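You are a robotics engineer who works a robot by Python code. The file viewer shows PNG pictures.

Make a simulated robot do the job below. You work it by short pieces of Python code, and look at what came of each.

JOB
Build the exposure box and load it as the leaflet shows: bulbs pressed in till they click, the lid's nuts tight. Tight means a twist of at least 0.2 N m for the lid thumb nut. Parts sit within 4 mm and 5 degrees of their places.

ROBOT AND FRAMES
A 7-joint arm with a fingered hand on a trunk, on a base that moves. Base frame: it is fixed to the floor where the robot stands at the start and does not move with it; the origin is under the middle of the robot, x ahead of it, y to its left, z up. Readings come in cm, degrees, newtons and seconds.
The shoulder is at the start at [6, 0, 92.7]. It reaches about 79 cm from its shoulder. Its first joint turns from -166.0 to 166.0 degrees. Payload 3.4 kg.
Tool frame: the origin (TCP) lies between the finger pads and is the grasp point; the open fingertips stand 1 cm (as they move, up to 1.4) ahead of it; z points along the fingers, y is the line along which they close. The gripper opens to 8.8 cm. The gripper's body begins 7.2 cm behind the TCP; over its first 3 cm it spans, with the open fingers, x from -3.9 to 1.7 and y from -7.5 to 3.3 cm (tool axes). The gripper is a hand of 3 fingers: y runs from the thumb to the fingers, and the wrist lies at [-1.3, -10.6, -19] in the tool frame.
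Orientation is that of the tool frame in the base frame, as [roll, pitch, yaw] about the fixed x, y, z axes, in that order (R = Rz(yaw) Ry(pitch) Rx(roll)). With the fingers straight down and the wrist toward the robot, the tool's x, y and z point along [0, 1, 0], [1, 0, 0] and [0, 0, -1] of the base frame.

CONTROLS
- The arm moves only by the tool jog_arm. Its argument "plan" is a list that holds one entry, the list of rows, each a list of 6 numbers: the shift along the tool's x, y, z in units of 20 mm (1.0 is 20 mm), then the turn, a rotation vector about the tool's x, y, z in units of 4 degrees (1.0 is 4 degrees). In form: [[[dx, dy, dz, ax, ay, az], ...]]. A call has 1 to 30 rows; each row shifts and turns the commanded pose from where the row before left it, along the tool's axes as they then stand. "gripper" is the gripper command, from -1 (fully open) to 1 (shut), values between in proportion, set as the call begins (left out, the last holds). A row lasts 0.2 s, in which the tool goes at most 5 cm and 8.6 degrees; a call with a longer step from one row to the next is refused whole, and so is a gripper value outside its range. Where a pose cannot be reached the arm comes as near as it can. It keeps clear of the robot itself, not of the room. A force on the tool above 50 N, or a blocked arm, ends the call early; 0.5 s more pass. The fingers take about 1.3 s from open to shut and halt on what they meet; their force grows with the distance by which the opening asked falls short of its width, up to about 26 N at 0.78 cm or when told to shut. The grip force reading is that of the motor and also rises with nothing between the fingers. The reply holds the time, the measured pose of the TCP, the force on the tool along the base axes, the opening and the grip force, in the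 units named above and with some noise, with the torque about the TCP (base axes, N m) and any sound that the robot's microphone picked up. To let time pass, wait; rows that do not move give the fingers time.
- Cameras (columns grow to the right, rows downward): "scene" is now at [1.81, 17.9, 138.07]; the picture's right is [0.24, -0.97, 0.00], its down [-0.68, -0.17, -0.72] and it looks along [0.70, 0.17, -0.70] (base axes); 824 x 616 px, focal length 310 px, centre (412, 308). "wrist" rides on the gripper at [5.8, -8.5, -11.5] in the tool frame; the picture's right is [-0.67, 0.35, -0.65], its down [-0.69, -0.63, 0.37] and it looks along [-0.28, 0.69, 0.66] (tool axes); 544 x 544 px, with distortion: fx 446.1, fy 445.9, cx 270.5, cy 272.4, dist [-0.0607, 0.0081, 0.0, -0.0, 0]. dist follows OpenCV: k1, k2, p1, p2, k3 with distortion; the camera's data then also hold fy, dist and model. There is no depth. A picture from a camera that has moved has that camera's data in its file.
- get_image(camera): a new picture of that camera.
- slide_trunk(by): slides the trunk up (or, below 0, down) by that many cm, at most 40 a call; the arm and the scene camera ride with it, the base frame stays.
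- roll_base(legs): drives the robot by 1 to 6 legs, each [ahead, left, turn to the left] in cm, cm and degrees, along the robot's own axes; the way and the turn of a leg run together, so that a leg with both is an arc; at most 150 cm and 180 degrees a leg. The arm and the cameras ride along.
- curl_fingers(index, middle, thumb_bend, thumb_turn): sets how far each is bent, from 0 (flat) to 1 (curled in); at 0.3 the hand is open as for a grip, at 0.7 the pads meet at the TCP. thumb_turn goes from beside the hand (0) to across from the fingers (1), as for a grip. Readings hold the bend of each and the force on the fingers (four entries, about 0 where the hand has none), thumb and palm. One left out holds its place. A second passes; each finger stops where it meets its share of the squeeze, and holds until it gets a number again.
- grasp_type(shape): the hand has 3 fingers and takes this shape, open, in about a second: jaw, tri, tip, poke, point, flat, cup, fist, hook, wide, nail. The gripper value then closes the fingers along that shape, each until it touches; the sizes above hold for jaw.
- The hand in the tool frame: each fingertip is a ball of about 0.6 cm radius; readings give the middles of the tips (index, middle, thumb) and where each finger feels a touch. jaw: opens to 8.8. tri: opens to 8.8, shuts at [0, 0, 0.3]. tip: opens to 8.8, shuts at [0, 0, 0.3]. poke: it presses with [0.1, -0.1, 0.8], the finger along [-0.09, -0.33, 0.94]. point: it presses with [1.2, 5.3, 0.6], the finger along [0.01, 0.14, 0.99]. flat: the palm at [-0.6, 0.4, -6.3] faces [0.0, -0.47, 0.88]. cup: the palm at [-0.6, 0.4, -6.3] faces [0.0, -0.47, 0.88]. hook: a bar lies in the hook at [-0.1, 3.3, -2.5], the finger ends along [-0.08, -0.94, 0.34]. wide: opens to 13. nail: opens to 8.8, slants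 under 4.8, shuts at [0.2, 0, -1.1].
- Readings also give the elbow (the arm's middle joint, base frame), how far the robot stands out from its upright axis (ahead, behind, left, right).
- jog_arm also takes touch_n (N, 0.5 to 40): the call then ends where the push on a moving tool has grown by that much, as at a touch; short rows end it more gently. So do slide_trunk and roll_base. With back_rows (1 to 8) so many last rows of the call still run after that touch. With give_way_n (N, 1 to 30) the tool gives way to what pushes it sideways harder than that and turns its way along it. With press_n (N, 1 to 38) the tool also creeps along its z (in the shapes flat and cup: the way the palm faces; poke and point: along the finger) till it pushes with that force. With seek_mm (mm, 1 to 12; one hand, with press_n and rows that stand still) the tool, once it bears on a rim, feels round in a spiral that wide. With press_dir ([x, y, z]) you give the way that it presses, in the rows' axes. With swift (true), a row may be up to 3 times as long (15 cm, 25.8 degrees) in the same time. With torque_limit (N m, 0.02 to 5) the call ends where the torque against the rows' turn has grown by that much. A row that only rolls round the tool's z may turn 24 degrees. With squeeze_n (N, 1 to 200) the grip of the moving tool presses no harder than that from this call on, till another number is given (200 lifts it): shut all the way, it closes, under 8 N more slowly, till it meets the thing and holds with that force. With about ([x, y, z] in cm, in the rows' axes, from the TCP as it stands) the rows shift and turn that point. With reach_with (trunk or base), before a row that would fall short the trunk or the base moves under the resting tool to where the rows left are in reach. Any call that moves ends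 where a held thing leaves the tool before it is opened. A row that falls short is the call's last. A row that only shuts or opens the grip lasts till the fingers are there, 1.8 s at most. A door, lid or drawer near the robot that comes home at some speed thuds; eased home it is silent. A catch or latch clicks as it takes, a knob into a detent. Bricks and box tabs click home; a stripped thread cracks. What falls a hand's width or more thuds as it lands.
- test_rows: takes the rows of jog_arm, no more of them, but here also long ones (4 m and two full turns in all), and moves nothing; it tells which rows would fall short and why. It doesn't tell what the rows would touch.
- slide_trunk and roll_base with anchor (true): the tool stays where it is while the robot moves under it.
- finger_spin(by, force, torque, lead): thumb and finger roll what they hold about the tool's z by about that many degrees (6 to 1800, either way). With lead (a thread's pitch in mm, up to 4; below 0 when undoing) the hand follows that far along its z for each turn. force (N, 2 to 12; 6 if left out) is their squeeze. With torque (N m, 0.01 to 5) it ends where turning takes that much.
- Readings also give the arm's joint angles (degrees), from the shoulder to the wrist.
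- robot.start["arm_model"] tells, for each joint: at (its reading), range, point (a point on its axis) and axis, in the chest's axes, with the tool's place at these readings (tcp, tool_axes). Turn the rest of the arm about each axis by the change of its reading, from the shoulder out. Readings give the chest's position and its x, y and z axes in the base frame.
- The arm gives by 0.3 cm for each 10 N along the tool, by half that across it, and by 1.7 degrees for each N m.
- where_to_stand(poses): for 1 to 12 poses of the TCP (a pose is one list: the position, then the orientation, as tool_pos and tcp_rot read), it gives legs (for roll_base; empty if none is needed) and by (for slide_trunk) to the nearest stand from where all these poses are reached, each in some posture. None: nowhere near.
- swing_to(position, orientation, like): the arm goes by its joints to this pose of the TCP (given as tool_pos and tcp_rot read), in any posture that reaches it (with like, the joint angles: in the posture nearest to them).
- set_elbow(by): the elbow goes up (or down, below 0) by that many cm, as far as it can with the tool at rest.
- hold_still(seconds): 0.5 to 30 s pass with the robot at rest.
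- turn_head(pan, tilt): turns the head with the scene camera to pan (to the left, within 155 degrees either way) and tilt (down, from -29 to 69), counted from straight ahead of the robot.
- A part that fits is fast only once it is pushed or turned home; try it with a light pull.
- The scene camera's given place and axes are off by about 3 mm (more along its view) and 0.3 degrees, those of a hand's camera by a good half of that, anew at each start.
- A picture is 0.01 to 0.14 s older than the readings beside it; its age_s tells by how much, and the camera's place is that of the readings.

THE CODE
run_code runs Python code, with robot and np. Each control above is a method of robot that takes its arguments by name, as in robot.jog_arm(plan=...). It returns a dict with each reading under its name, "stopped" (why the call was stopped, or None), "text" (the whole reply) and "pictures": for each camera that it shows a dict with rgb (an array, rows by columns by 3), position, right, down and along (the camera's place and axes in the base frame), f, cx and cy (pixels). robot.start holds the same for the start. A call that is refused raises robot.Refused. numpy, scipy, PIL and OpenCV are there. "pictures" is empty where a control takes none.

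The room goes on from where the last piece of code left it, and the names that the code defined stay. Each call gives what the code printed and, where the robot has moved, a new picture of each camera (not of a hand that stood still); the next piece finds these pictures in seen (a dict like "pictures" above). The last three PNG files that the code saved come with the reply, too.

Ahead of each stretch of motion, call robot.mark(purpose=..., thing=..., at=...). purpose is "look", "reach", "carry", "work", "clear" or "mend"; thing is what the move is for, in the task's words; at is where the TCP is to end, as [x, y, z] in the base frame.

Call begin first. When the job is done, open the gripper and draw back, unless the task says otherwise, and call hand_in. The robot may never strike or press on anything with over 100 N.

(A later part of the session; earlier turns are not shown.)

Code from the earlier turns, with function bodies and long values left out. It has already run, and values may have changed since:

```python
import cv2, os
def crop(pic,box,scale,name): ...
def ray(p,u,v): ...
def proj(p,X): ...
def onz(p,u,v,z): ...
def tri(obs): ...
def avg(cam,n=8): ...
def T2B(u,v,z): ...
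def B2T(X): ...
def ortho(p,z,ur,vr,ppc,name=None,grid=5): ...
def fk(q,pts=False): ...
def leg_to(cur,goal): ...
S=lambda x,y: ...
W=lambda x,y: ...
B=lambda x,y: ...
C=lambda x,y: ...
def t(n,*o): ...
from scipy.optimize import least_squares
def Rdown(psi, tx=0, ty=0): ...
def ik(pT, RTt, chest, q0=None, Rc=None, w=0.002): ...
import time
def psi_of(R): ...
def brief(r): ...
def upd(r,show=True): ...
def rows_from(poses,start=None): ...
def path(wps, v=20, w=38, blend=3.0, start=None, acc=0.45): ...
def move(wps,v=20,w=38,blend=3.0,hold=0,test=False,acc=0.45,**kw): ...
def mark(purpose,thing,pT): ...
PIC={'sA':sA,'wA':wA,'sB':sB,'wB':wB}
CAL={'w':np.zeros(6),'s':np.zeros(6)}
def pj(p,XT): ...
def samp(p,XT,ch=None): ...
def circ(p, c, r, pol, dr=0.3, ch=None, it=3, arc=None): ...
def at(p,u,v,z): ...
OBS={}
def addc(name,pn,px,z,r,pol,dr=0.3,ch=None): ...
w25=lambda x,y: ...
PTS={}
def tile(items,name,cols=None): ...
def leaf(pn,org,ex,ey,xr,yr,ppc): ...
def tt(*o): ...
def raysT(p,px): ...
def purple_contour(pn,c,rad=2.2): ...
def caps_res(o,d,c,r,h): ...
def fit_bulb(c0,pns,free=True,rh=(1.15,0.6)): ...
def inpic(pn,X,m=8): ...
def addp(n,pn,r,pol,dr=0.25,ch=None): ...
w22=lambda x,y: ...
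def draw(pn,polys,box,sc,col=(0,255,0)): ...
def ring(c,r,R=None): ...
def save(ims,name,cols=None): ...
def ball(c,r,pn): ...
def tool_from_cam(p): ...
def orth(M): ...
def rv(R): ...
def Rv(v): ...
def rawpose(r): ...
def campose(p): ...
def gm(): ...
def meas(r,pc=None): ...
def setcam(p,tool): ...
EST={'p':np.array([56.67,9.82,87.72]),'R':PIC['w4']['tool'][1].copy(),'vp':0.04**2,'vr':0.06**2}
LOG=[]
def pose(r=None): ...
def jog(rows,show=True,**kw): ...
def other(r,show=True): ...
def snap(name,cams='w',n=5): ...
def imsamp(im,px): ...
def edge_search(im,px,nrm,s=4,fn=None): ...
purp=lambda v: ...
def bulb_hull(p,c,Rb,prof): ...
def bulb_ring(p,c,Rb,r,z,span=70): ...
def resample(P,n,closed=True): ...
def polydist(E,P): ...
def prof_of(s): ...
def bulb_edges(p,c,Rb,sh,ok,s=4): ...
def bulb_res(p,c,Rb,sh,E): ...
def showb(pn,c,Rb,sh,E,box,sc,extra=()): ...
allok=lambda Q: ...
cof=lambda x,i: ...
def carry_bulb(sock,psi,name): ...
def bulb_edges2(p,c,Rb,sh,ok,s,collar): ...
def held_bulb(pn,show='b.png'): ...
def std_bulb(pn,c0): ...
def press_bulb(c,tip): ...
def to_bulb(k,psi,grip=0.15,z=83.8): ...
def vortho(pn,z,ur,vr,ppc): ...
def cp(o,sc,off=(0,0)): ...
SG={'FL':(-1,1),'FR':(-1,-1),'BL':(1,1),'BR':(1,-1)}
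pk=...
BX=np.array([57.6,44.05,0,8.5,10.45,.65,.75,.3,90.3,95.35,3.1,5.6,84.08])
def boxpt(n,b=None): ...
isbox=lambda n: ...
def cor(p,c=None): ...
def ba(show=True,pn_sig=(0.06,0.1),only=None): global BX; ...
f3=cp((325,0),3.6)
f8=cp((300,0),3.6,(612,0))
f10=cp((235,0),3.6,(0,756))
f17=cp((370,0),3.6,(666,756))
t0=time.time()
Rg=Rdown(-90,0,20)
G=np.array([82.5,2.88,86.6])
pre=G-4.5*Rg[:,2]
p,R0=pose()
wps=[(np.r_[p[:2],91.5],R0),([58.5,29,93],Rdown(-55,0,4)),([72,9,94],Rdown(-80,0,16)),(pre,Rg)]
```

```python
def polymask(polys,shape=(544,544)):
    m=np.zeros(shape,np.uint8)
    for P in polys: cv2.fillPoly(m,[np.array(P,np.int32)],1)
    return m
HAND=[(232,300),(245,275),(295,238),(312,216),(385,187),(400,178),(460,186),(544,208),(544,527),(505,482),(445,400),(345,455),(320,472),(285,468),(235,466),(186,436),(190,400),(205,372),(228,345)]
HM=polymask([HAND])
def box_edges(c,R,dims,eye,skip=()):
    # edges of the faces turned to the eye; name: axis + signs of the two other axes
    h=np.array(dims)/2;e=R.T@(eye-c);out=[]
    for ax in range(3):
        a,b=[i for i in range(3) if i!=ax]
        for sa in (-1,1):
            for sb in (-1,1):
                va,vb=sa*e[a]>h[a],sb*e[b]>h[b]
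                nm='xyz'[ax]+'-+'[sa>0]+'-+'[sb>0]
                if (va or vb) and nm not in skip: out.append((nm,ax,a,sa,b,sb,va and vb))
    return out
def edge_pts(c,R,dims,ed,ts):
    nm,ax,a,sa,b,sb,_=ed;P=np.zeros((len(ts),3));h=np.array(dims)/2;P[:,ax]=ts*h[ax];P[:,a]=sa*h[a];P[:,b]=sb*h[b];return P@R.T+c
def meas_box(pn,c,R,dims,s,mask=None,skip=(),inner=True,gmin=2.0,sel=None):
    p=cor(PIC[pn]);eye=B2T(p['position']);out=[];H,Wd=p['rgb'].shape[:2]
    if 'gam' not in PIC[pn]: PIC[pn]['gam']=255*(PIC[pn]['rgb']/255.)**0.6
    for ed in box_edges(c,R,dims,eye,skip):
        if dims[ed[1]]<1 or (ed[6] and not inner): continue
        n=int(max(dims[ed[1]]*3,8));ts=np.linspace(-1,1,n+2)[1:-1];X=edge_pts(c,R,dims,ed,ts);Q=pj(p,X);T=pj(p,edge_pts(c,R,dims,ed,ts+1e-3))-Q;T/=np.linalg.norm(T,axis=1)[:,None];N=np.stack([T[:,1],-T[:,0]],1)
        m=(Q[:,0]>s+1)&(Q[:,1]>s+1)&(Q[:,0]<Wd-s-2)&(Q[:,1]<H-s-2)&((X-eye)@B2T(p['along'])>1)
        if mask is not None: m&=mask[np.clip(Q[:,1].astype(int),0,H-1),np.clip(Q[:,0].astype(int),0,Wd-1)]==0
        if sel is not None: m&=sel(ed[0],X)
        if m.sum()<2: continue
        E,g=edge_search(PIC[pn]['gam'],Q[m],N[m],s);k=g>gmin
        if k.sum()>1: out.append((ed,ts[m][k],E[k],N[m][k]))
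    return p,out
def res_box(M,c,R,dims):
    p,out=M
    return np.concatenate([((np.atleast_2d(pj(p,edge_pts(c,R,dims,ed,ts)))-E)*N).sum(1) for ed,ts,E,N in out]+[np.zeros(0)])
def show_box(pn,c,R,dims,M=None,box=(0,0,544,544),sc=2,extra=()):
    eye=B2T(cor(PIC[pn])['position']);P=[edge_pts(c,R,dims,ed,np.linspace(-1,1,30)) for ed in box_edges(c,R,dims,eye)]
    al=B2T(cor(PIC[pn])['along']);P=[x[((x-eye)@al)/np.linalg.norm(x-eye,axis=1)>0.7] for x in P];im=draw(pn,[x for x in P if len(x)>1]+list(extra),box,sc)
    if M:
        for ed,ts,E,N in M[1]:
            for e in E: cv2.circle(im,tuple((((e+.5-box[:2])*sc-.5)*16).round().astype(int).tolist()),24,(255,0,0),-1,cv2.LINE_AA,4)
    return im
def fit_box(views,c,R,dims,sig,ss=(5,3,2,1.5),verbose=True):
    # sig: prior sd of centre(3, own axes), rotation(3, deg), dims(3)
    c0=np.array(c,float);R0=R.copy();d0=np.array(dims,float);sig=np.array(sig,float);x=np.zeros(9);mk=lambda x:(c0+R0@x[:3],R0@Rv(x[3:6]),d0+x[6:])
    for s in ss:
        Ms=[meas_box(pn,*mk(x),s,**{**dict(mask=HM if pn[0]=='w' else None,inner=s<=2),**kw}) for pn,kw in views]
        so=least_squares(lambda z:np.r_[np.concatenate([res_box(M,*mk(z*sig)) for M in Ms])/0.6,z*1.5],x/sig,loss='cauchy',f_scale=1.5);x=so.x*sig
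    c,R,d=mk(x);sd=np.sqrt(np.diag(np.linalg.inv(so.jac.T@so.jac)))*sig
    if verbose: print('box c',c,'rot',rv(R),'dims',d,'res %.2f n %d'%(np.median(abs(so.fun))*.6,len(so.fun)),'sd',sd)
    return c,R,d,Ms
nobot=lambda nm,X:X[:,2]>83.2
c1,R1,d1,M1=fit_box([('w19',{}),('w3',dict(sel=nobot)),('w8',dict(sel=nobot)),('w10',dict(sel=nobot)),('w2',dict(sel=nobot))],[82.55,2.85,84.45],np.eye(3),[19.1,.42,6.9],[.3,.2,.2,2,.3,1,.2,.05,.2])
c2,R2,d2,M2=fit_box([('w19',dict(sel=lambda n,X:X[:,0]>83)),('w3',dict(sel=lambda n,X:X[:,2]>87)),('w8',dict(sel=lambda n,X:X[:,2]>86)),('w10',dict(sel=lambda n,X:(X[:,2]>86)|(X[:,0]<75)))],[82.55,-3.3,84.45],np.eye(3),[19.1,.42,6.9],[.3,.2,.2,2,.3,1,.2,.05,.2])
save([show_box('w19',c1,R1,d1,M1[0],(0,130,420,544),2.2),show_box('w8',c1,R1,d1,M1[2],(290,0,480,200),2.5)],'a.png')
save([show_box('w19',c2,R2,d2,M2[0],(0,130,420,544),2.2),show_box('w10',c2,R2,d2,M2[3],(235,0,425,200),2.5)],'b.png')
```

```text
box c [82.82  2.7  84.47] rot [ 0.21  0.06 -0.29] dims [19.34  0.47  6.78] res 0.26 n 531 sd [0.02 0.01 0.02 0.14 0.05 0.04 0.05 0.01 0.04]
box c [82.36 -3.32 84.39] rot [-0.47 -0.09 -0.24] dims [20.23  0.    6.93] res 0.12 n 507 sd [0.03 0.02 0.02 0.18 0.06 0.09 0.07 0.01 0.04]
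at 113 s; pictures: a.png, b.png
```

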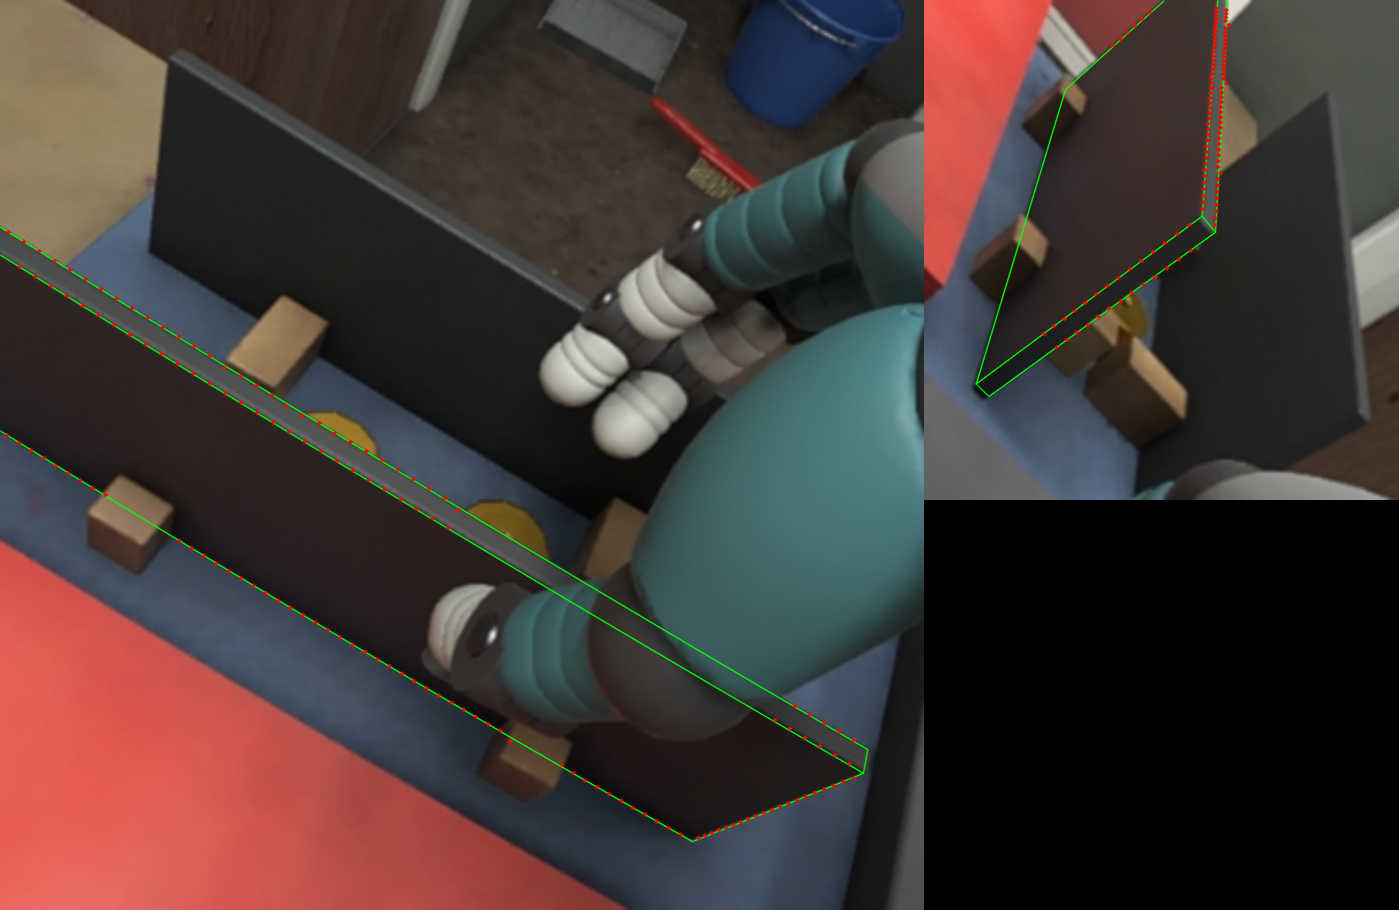

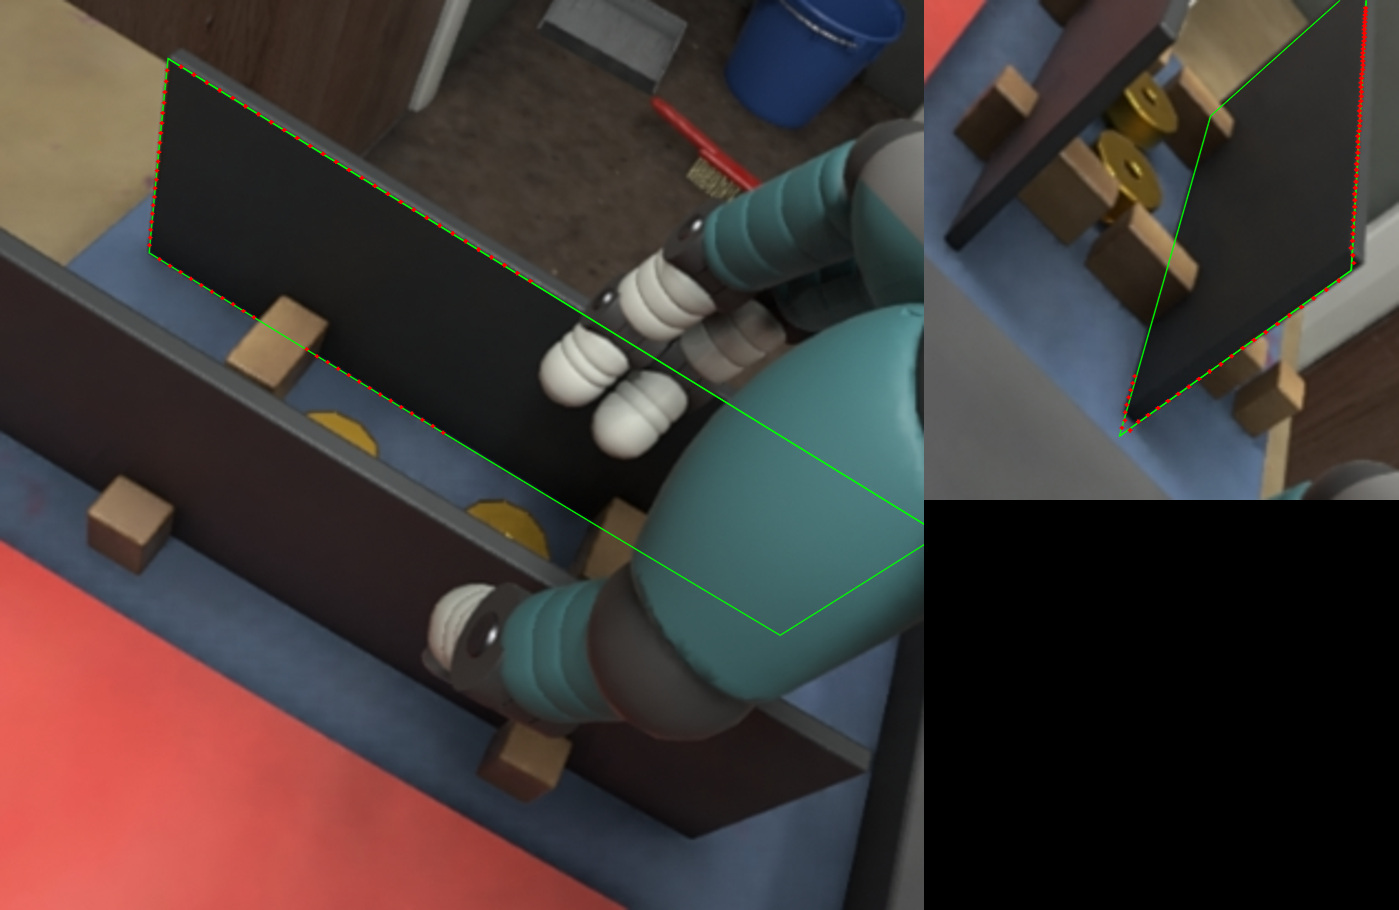

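```python
DK=np.array([19.3,.45,6.8])
Rg=Rdown(-90.3,0,20);G=np.array([82.8,2.68,86.5])
mark('reach','long wall',G)
move([(G,Rg)],v=9,gripper=0.4)
r=jog([[0]*6],gripper=1,squeeze_n=20);print(r['fingertips'])
snap('20');pG,RG=pose()
mark('carry','long wall',[66,44,102])
move([(pG+[0,0,5],RG)],v=8)
snap('21','ws');p,R=pose()
c,Rb,d,M=fit_box([('w21',{})],c1+p-pG,R1,DK,[.3,.15,.2,3,2,3,.01,.01,.01],ss=(12,8,5,3,2,1.5))
save([show_box('w21',c,Rb,d,M[0],(0,100,544,544),2.4)],'a.png')
```

```text
t=114.7 p=[82.74  2.64 86.53] psi=-90.4 z=[0.342, -0.004, -0.94] F=[ 0.1 -0.2 -1. ] T=[-0.01  0.   -0.02] w=2.61 gf=0.1 ff=[0.0, 0.0, 0.1, 0.0, 0.0, 0.0] q=[-12, 57, -47, 52, 5, 55, 86]  
   joints allow a turn about the tool's z of: [10.0, -140.0]
   est [82.78  2.65 86.49] psi -90.34 innov [-0.05 -0.06 -0.03] [-0.1   0.03  0.07]
t=116.5 p=[82.77  2.71 86.48] psi=-90.4 z=[0.342, -0.004, -0.94] F=[-0.6 -0.3  0.6] T=[-0.01  0.01  0.  ] w=0.05 gf=20.0 ff=[11.4, 7.1, 0.0, 0.0, 18.4, 0.0] q=[-12, 57, -47, 52, 5, 55, 86]  
   mean force: [0.02, -0.02, 0.07] | touch: [[0.65, 0.22, 0.31], [-0.76, 0.16, 0.34], [0.14, -0.36, 0.27]] | joints allow a turn about the tool's z of: [10.0, -140.0]
   est [82.75  2.65 86.48] psi -90.35 innov [-0.08  0.   -0.01] [-0.08  0.03 -0.02]
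[[0.6, 0.59, 0.23], [-0.85, 0.5, 0.43], [0.07, -0.69, 0.23]]
t=118.1 p=[82.81  2.72 91.5 ] psi=-90.3 z=[0.342, -0.004, -0.94] F=[ 0.6 -0.2 -0.5] T=[ 0.02  0.01 -0.01] w=0.02 gf=19.8 ff=[12.4, 7.3, 0.0, 0.0, 19.7, 0.0] q=[-9, 56, -46, 43, 5, 63, 84]  
   touch: [[0.57, 0.22, 0.25], [-1.11, 0.09, 0.29], [0.03, -0.33, 0.22]] | joints allow a turn about the tool's z of: [0.0, -130.0]
   est [82.75  2.66 91.48] psi -90.35 innov [-0.01  0.02 -0.02] [-0.04 -0.04 -0.03]
box c [82.75  3.15 89.56] rot [ 3.7   0.82 -4.03] dims [19.3  0.   6.8] res 0.06 n 168 sd [0.01 0.01 0.01 0.06 0.11 0.08 0.01 0.01 0.01]
at 118 s; pictures: scene, wrist, a.png
```

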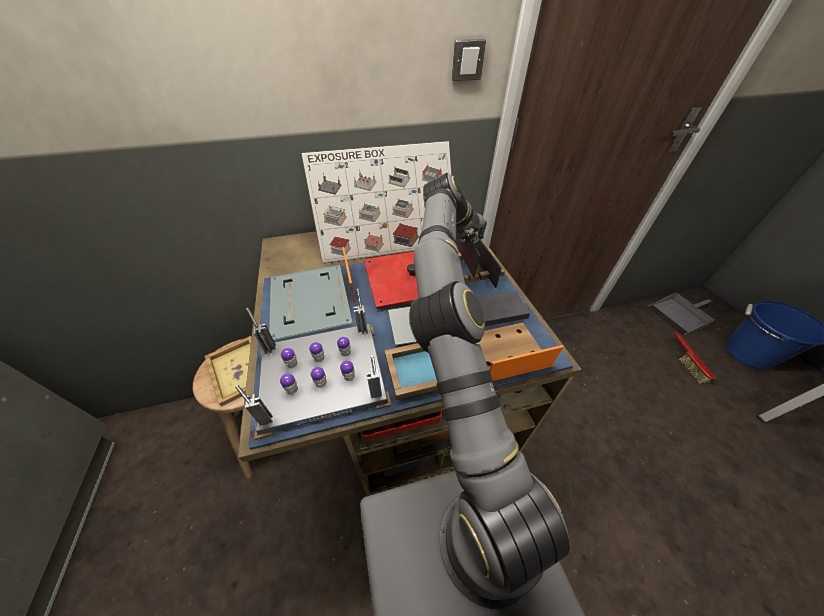

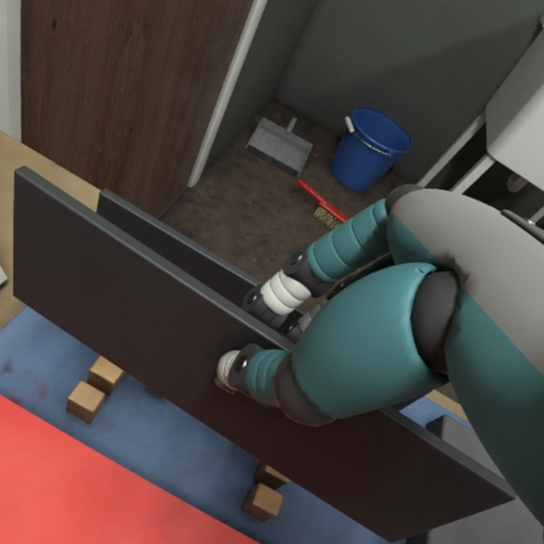

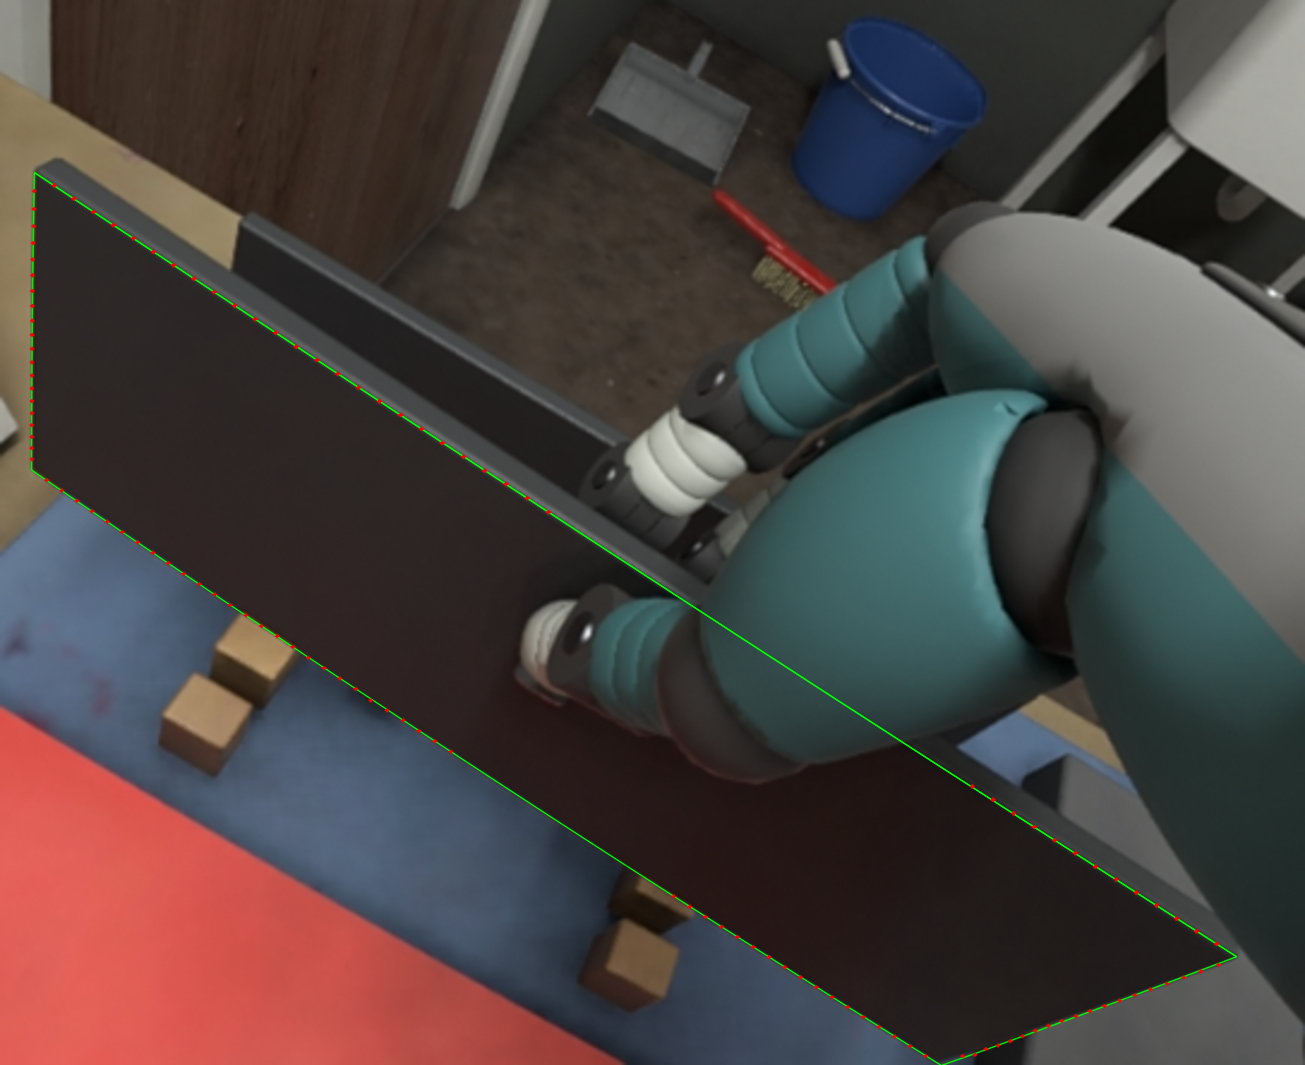

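```python
def fit_box(views,c,R,dims,sig,ss=(5,3,2,1.5),verbose=True,extra=None):
    c0=np.array(c,float);R0=R.copy();d0=np.array(dims,float);sig=np.array(sig,float);x=np.zeros(9);mk=lambda x:(c0+R0@x[:3],R0@Rv(x[3:6]),d0+x[6:])
    rob=lambda e:np.sign(e)*1.5*np.sqrt(np.log1p((e/1.5)**2))
    for s in ss:
        Ms=[meas_box(pn,*mk(x),s,**{**dict(mask=HM if pn[0]=='w' else None,inner=s<=2),**kw}) for pn,kw in views]
        f=lambda z:np.r_[rob(np.concatenate([res_box(M,*mk(z*sig)) for M in Ms])/max(0.6,s/3))/2,z,extra(*mk(z*sig)) if extra else []]
        so=least_squares(f,x/sig);x=so.x*sig
    c,R,d=mk(x);sd=np.sqrt(np.diag(np.linalg.inv(so.jac.T@so.jac)))*sig;e=np.concatenate([res_box(M,c,R,d) for M in Ms])
    if verbose: print('box c',c,'rot',rv(R),'dims',d,'res %.2f n %d'%(np.median(abs(e)),len(e)),'sd',sd)
    return c,R,d,Ms
HP=[(215,355),(240,340),(243,292),(280,268),(308,245),(385,195),(400,178),(460,186),(544,208),(544,527),(505,482),(445,395),(345,422),(315,430),(280,415),(213,390)]
HMP=polymask([HP])
def held_plate(pn,cT,RT_,dims,ss=(4,2,1.5,1.5),sig=(.2,.1,.15,2,1.5,2,.05,.02,.03),**kw):
    p,R=PIC[pn]['tool'];c,Rb,d,M=fit_box([(pn,{**dict(mask=HMP,inner=True),**kw})],p+R@cT,R@RT_,dims,sig,ss)
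    return R.T@(c-p),R.T@Rb,d,(c,Rb,M[0])
p,R=pose();cT=R.T@(c-Rb@[0,.22,0]-p);RH=R.T@Rb
cT,RH,d,(c,Rb,M)=held_plate('w21',cT,RH,DK,ss=(2,1.5,1.5));print(cT,d,'face y at pinch',cT[1]+0)
def tool_for(cW,RW,cT,RH):
    R=RW@RH.T;return np.array(cW)-R@cT,R
Rz=lambda a:Rv([0,0,a])
slotB=(boxpt('PBL00')+boxpt('PBR00'))/2;slotF=(boxpt('PFL00')+boxpt('PFR00'))/2;print(slotB,slotF)
g,Rt=tool_for(slotB+[0,0,6.3+3.4],Rz(90+BX[2]),cT,RH)
def slerp(A,B,a): return A@Rv(rv(A.T@B)*a)
wps=[([80,7,97],slerp(R,Rt,.12)),([72,22,102.5],slerp(R,Rt,.6)),(g+[0,-5,.7],Rt),(g,Rt)]
move(wps,test=True)
mark('carry','long wall',g)
move(wps,v=18,w=34,blend=4)
snap('22','ws')
cT,RH,d,(c,Rb,M)=held_plate('w22',cT,RH,DK);print(cT)
def postpolys():
    out=[]
    for s in SG:
        out.append([boxpt('P'+s+k) for k in 'AA BA LA La Ba Bb Lb LB BB BL bL bB aB aL AL AA'.split()]);out.append(ring(boxpt('rod'+s),.25))
    return out
save([show_box('w22',c,Rb,d,M,(0,0,544,544),2.4,postpolys())],'a.png')
```

```text
box c [82.73  2.93 89.55] rot [ 3.66  0.69 -3.98] dims [19.29  0.46  6.81] res 0.10 n 175 sd [0.03 0.02 0.03 0.17 0.2  0.15 0.05 0.01 0.03]
[-0.68 -0.27  1.8 ] [19.29  0.46  6.81] face y at pinch -0.2713252897898693
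[66.03 44.02 90.01] [49.04 44.05 90.01]
17 every row is in reach
fingertips at the last pose, as now bent (base frame): [[52.7, 60.6, 101.7], [53.2, 58.9, 101.0], [51.7, 59.7, 101.5]]
t=123.1 p=[ 66.14  44.01 101.62] psi=3.5 z=[0.038, 0.356, -0.934] F=[-0.6  0.3 -0.7] T=[-0.01 -0.02  0.  ] w=0.02 gf=20.5 ff=[9.3, 8.9, 0.0, 0.2, 17.1, 0.1] q=[-49, 1, -26, 96, 6, 38, 22]  
   touch: [[0.08, 0.05, 0.19], [-0.79, 0.52, 0.39], [-0.46, -0.31, 0.16]] | joints allow a turn about the tool's z of: [90.0, -120.0]
   est [ 66.12  44.04 101.59] psi 3.55 innov [-0.07  0.01 -0.07] [ 0.05  0.04 -0.01]
box c [66.   44.15 99.61] rot [ 0.48  0.2  89.89] dims [19.3   0.45  6.8 ] res 0.35 n 39 sd [0.06 0.03 0.05 0.28 0.46 0.31 0.05 0.02 0.03]
[-0.58 -0.24  1.88]
at 123 s; pictures: scene, wrist, a.png
```

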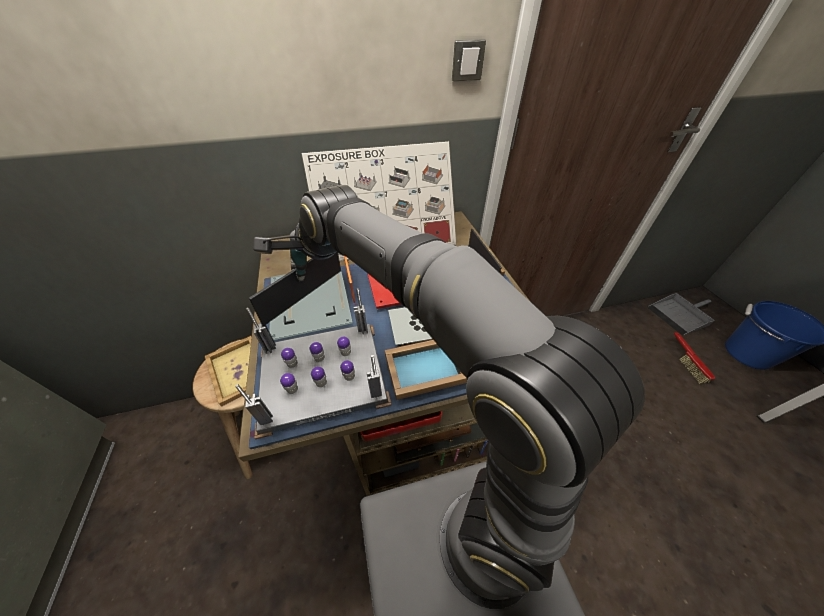

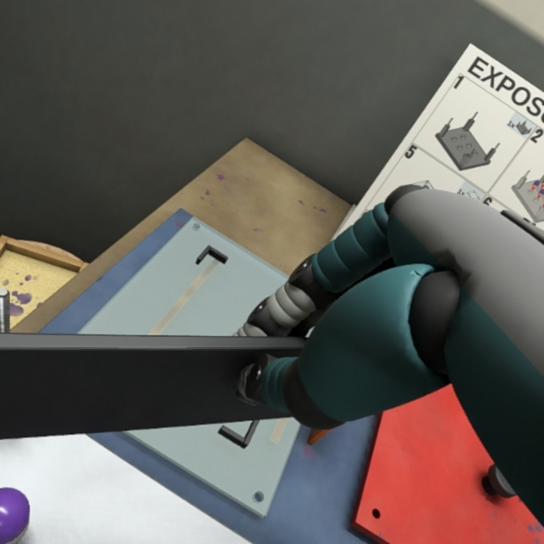

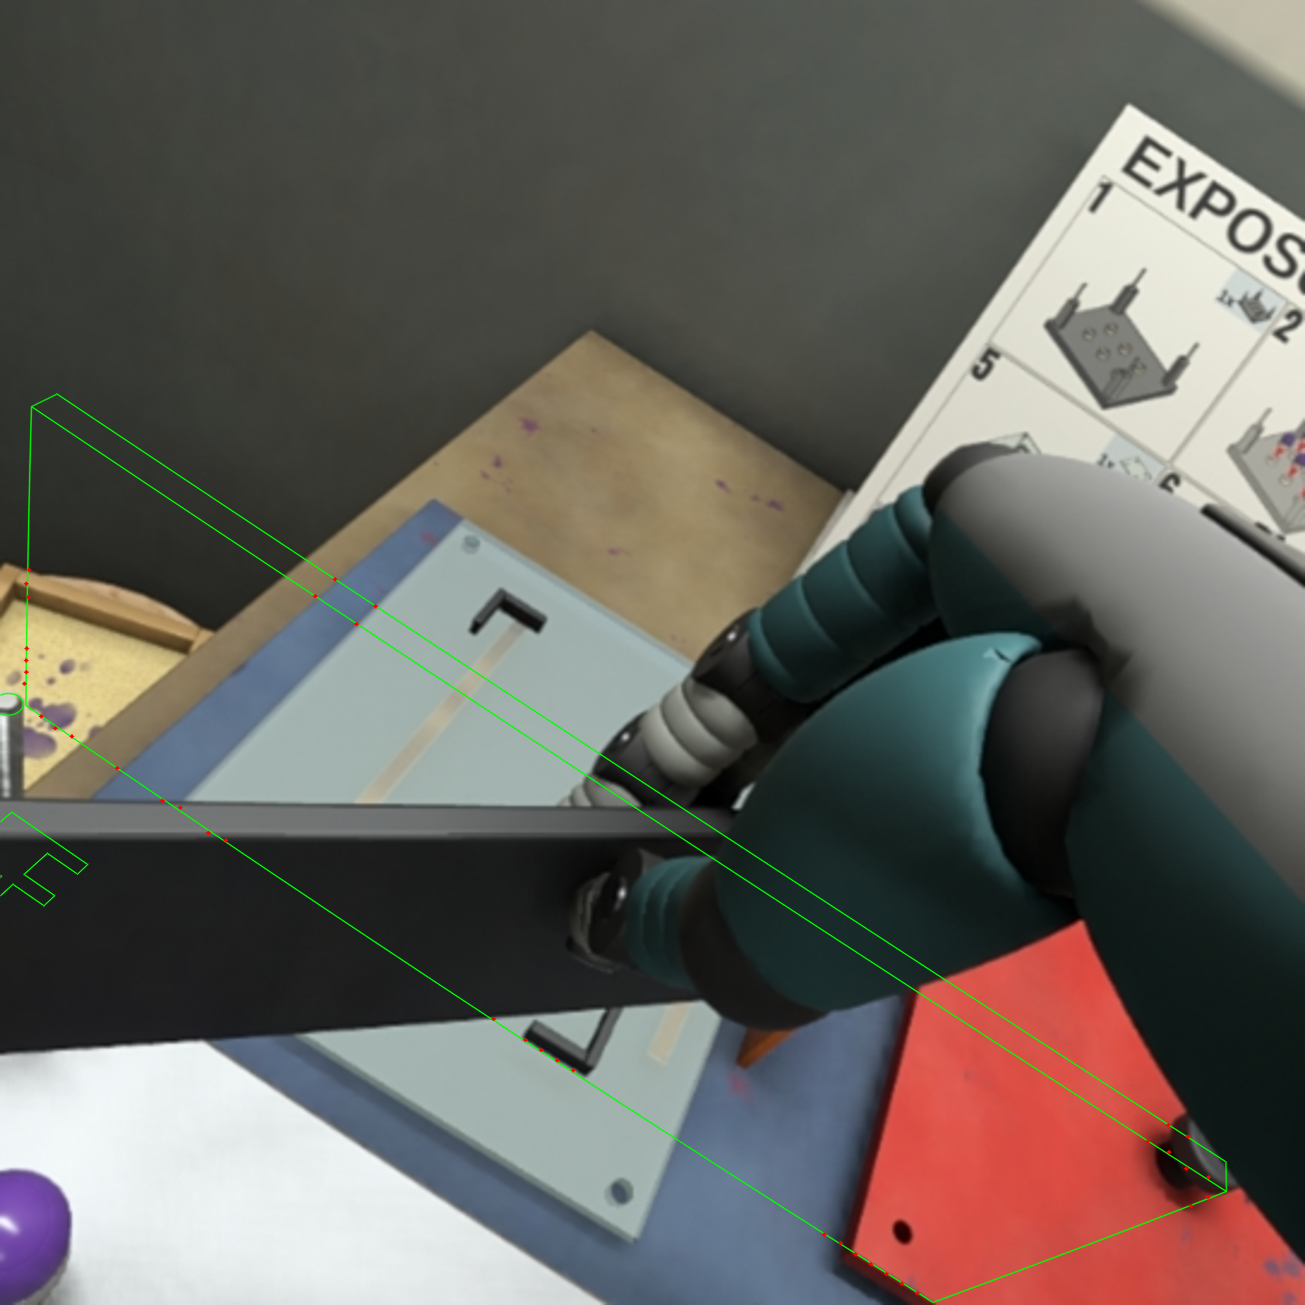

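```python
snap('23','ws')
p,R=pose()
# rough pose from picked edge points
pw=cor(PIC['w23']);ps_=cor(PIC['s23'])
c0=np.array([66,44.15,99.6]);R0=Rz(90+27)
Pm=p+R@np.array([-.4,0,.25])
def mk(x): Rr=R0@Rv(x[3:]);return Pm+Rr@(np.array([-.1,0,-1.75])+x[:3]),Rr
def linedist(pic,c,Rr,ed,px):
    P=pj(pic,edge_pts(c,Rr,DK,ed,np.linspace(-.8,.9,40)));return polydist(np.array(px,float),P)
top_n=('',0,1,1,2,1,1);top_f=('',0,1,-1,2,1,0);bot_n=('',0,1,1,2,-1,0)
f=lambda x:np.r_[linedist(pw,*mk(x),top_n,[(5,348),(150,349),(290,349)]),linedist(pw,*mk(x),top_f,[(5,333),(150,335),(290,337)]),linedist(pw,*mk(x),bot_n,[(5,438),(150,427),(285,417)]),x[:3]/[.3,.1,.3],x[3:]/[8,3,15]]
so=least_squares(f,np.zeros(6));c,Rb=mk(so.x);print(so.fun,c,rv(Rz(-90)@Rb))
save([show_box('w23',c,Rb,DK,None,(0,250,400,500),2),show_box('s23',c,Rb,DK,None,(235,240,360,340),6)],'a.png',1)
print(abs(PIC['w23']['rgb'][325:445,:230].astype(float)-PIC['w22']['rgb'][325:445,:230]).mean())
```

```text
[-0.37 -0.03  0.25  0.37 -0.16  0.17  0.44 -0.65  0.2  -0.    0.52 -0.94 -0.25 -0.15  0.8 ] [66.24 43.7  99.18] [-1.89 -0.93 38.94]
0.4880193236714976
at 123 s; pictures: a.png
```

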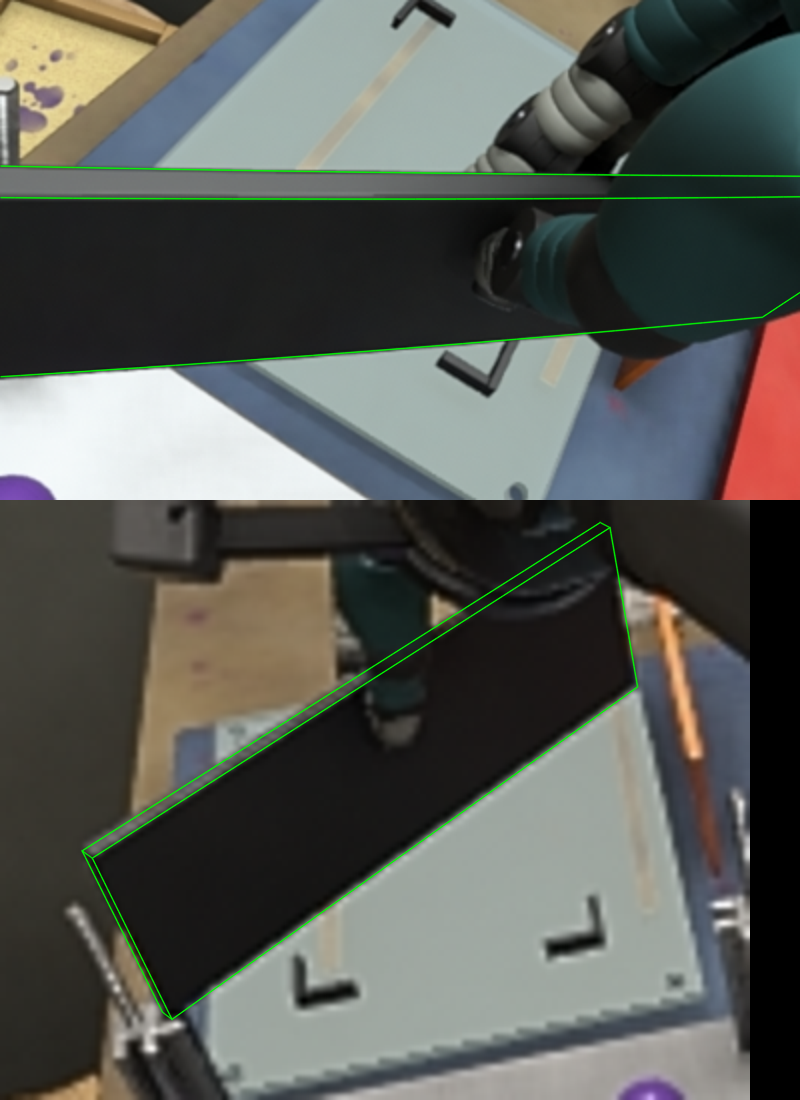

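```python
for r_ in LOG[-4:]: print(r_['time'],r_['fingertips'],r_['bend'],r_['finger forces'],r_['chest position'],r_['elbow'])
cT0=np.array([-0.68,-0.27,1.8]);p21,R21=PIC['w21']['tool'];RH0=R21.T@Rv([3.66,.69,-3.98])
for pp,RR in path(wps,18,34,4,start=(p21,R21)):
    cc=pp+RR@cT0;Rp=RR@RH0;o=[]
    for k in ('rodBR','rodBL'):
        l=Rp.T@(boxpt(k)-cc);o.append(np.linalg.norm(np.clip(abs(l)-DK/2,0,None)))
    print(pp,'bottom %.1f'%(cc[2]-3.4),np.round(o,1))
c,Rb,d,M=fit_box([('w23',dict(mask=HMP,inner=True,sel=lambda n,X:X[:,1]>43.5)),('s23',dict(sel=lambda n,X:(X[:,1]>45.5)|(X[:,2]<98)))],c,Rb,DK,[.3,.2,.2,3,2,3,.01,.01,.01],ss=(3,2,1.5))
cT=R.T@(c-p);RH=R.T@Rb;print(cT,rv(Rz(-90)@Rb))
```

```text
114.7 [[0.46, 1.89, 0.28], [-0.93, 2.02, 0.31], [0.02, -2.01, 0.33]] [0.58, 0.58, 0.58, 1.0] [0.0, 0.0, 0.1, 0.0, 0.0, 0.0] [10.43, 25.14, 92.6] [38.09, 34.93, 104.61]
116.5 [[0.6, 0.59, 0.23], [-0.85, 0.5, 0.43], [0.07, -0.69, 0.23]] [0.7, 0.7, 0.69, 1.0] [11.4, 7.1, 0.0, 0.0, 18.4, 0.0] [10.44, 25.13, 92.6] [38.13, 34.93, 104.75]
118.1 [[0.6, 0.59, 0.23], [-1.18, 0.39, 0.34], [0.07, -0.69, 0.23]] [0.7, 0.7, 0.69, 1.0] [12.4, 7.3, 0.0, 0.0, 19.7, 0.0] [10.44, 25.13, 92.6] [37.91, 33.67, 105.48]
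123.1 [[0.33, 0.18, 0.17], [-0.74, 0.79, 0.47], [-0.67, -0.56, 0.1]] [0.71, 0.67, 0.69, 1.0] [9.3, 8.9, 0.0, 0.2, 17.1, 0.1] [10.38, 25.15, 92.6] [19.05, 29.27, 118.43]
[82.46  3.11 92.06] bottom 86.7 [30.5 51.1]
[81.6   4.48 93.8 ] bottom 88.5 [29.5 50.1]
[80.33  6.54 96.09] bottom 90.8 [28.  48.7]
[79.09  8.72 97.59] bottom 92.3 [26.5 46.9]
[77.88 10.97 98.45] bottom 93.1 [24.7 44.4]
[76.68 13.22 99.28] bottom 94.0 [22.4 41.2]
[ 75.48  15.47 100.1 ] bottom 94.8 [19.7 37.5]
[ 74.28  17.72 100.93] bottom 95.6 [16.9 33.9]
[ 73.09  19.97 101.75] bottom 96.4 [14.  30.3]
[ 71.93  22.48 102.3 ] bottom 97.0 [11.  26.6]
[ 70.85  25.36 102.47] bottom 97.1 [ 8.  22.6]
[ 69.8   28.43 102.44] bottom 97.1 [ 5.4 18.6]
[ 68.76  31.49 102.41] bottom 97.1 [ 3.3 14.6]
[ 67.71  34.56 102.38] bottom 97.0 [ 2.  10.9]
[ 66.68  37.63 102.35] bottom 97.0 [1.7 7.4]
[ 66.19  40.9  102.08] bottom 96.7 [1.4 4.2]
[ 66.18  43.25 101.75] bottom 96.4 [1.1 1.9]
[ 66.18  44.03 101.64] bottom 96.3 [1.3 1.3]
box c [66.17 43.72 99.28] rot [ -1.04  -2.16 129.03] dims [19.3   0.45  6.8 ] res 0.20 n 209 sd [0.04 0.03 0.06 0.14 0.46 0.27 0.01 0.01 0.01]
[-1.11 -0.12  2.04] [-1.85 -0.64 39.05]
at 123 s; pictures: none, as the robot has not moved
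```

```python
p,R=pose()
mark('mend','long wall',p+[0,0,1.2])
move([(p+[0,0,1.2],R)],v=5,show=False)
r=jog([[0]*6]*6,squeeze_n=8);print(r['fingertips'],r['bend'])
snap('24','ws')
```

```text
t=125.7 p=[ 66.27  43.88 102.85] psi=3.5 z=[0.038, 0.356, -0.934] F=[ 0.6 -0.5 -0.7] T=[-0.01 -0.02 -0.02] w=0.02 gf=8.0 ff=[5.6, 1.9, 0.0, 0.0, 7.4, 0.0] q=[-48, 2, -26, 93, 6, 40, 23]  
   mean force: [0.13, 0.03, -0.99] | touch: [[0.51, 0.33, 0.39], [-0.81, -0.13, 0.17], [0.27, -0.31, 0.3]] | joints allow a turn about the tool's z of: [90.0, -120.0]
   est [ 66.16  43.98 102.81] psi 3.57 innov [ 0.03 -0.05  0.03] [-0.01  0.01 -0.02]
[[0.4, 0.63, 0.31], [-0.91, 0.26, 0.34], [0.28, -0.72, 0.16]] [0.68, 0.71, 0.69, 1.0]
at 126 s; pictures: scene, wrist
```

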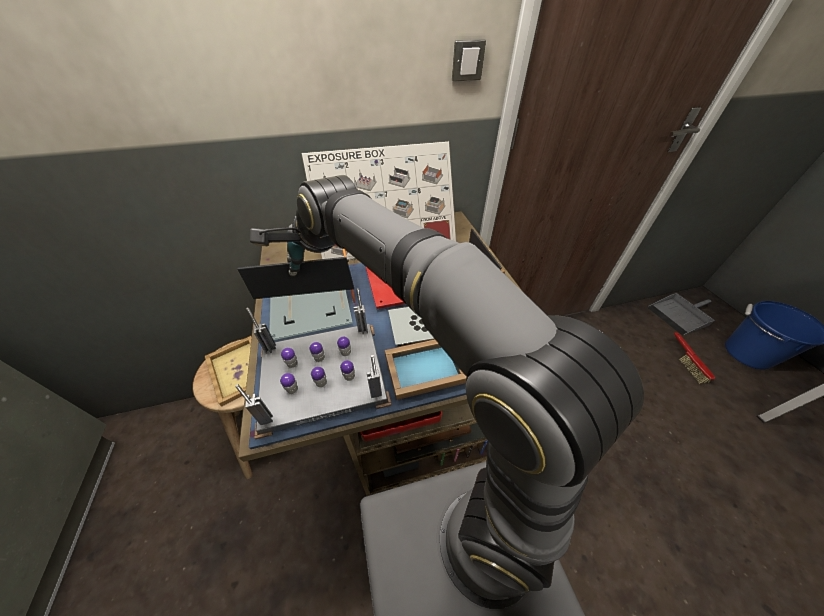

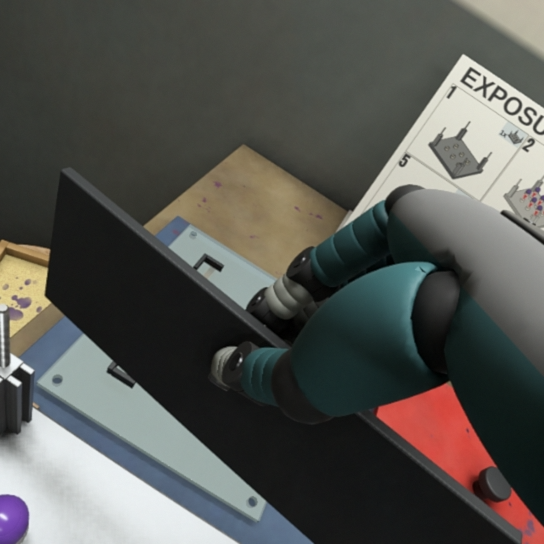

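```python
def yawfit(pn,yaws):
    p,R=PIC[pn]['tool'];best=None
    for y0 in yaws:
        Rr=Rz(90+y0)@Rv([0,0,0]);c0=p+R@np.array([-.1,-.05,.25])+Rr@np.array([-.05,0,-1.75])
        c,Rb,d,M=fit_box([(pn,dict(mask=HMP,inner=True))],c0,Rr,DK,[.3,.15,.2,4,3,5,.01,.01,.01],ss=(16,10,6,4,2,1.5),verbose=False)
        e=res_box(M[0],c,Rb,d);sc=(abs(e)<.5).sum()
        if best is None or sc>best[0]: best=(sc,c,Rb,M[0])
    return best
b=yawfit('w24',(-18,-14,-10,-6));print(b[0],b[1],rv(Rz(-90)@b[2]))
save([show_box('w24',b[1],b[2],DK,b[3],(0,100,544,544),2)],'a.png')
cT=R.T@(b[1]-pose()[0]);RH=pose()[1].T@b[2]
for i in range(3):
    r=other(robot.hold_still(seconds=1.0),False);snap('25','w',2);print(r['time'],r['finger forces'],r['fingertips'])
    cT,RH,d,(c,Rb,M)=held_plate('w25',cT,RH,DK,ss=(10,6,3,2,1.5))
```

```text
148 [ 65.74  43.86 100.71] [  6.09   4.03 -12.29]
126.7 [5.7, 2.5, 0.0, 0.0, 8.1, 0.1] [[0.4, 0.63, 0.31], [-0.92, 0.38, 0.25], [0.22, -0.75, 0.16]]
box c [ 65.8   43.87 100.66] rot [ 1.42  7.1  81.95] dims [19.28  0.46  6.8 ] res 0.09 n 153 sd [0.03 0.03 0.03 0.2  0.23 0.22 0.05 0.01 0.03]
127.7 [5.4, 2.8, 0.0, 0.0, 8.0, 0.0] [[0.4, 0.63, 0.31], [-0.92, 0.6, 0.37], [-0.02, -0.72, 0.12]]
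box c [ 65.79  43.86 100.62] rot [-0.35  8.03 84.91] dims [19.3   0.45  6.8 ] res 0.61 n 61 sd [0.2  0.08 0.09 0.43 0.52 0.5  0.05 0.02 0.03]
128.7 [5.3, 2.9, 0.0, 0.0, 8.1, 0.1] [[0.4, 0.63, 0.31], [-0.92, 0.6, 0.37], [-0.02, -0.72, 0.12]]
box c [ 65.79  43.71 100.73] rot [ 0.19  6.51 89.73] dims [19.3   0.46  6.8 ] res 0.24 n 120 sd [0.08 0.07 0.08 0.35 0.32 0.3  0.05 0.01 0.03]
at 129 s; pictures: scene, wrist, a.png
```

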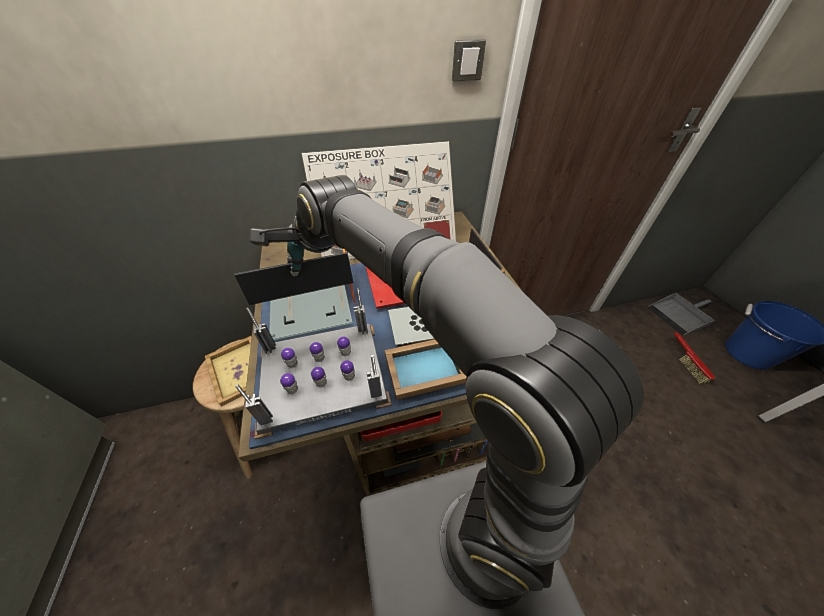

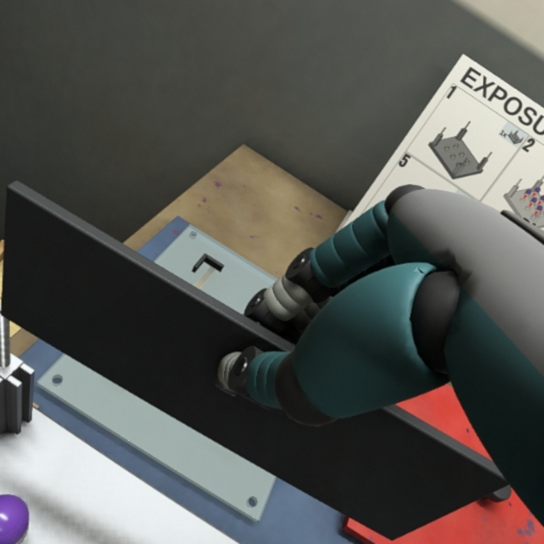

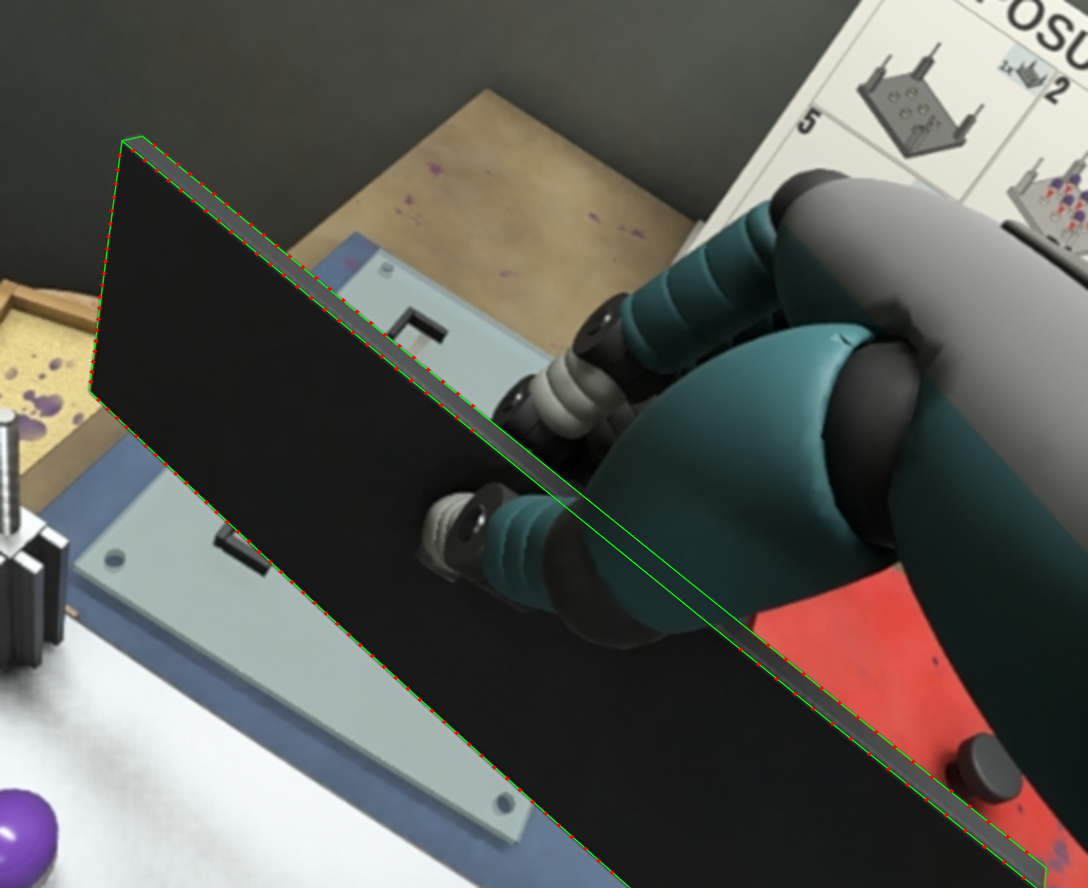

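```python
for i in range(4):
    r=other(robot.hold_still(seconds=1.0),False);snap('25','w',2);print(r['time'],r['finger forces'],r['fingertips'])
    cT,RH,d,(c,Rb,M)=held_plate('w25',cT,RH,DK,ss=(16,10,6,3,2,1.5),sig=(.2,.1,.15,2,1.5,4,.01,.01,.01))
save([show_box('w25',c,Rb,DK,M,(0,100,544,544),2)],'a.png')
```

```text
129.7 [5.2, 2.9, 0.0, 0.0, 8.0, 0.1] [[0.4, 0.63, 0.31], [-0.92, 0.6, 0.37], [-0.02, -0.72, 0.12]]
box c [ 65.78  43.69 100.82] rot [ 2.17  2.86 93.1 ] dims [19.3   0.45  6.8 ] res 0.06 n 149 sd [0.03 0.02 0.02 0.12 0.23 0.19 0.01 0.01 0.01]
130.7 [4.8, 3.1, 0.0, 0.0, 7.9, 0.1] [[0.4, 0.55, 0.31], [-0.95, 0.51, 0.41], [0.11, -0.79, 0.23]]
box c [ 65.78  43.9  100.75] rot [ 0.47  3.92 92.24] dims [19.3   0.45  6.8 ] res 0.07 n 148 sd [0.08 0.06 0.07 0.25 0.23 0.18 0.01 0.01 0.01]
131.7 [4.8, 2.7, 0.0, 0.0, 7.5, 0.1] [[0.39, 0.54, 0.26], [-0.96, 0.5, 0.37], [0.11, -0.79, 0.23]]
box c [ 65.8   44.01 100.76] rot [ 1.94  1.56 94.58] dims [19.3   0.45  6.8 ] res 0.08 n 151 sd [0.07 0.06 0.07 0.23 0.22 0.18 0.01 0.01 0.01]
132.7 [4.9, 2.6, 0.0, 0.0, 7.5, 0.0] [[0.39, 0.54, 0.26], [-0.96, 0.5, 0.37], [0.11, -0.79, 0.23]]
box c [ 65.8   44.01 100.77] rot [ 1.87  1.62 94.58] dims [19.3   0.45  6.8 ] res 0.07 n 151 sd [0.08 0.05 0.07 0.23 0.23 0.18 0.01 0.01 0.01]
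at 133 s; pictures: scene, wrist, a.png
```

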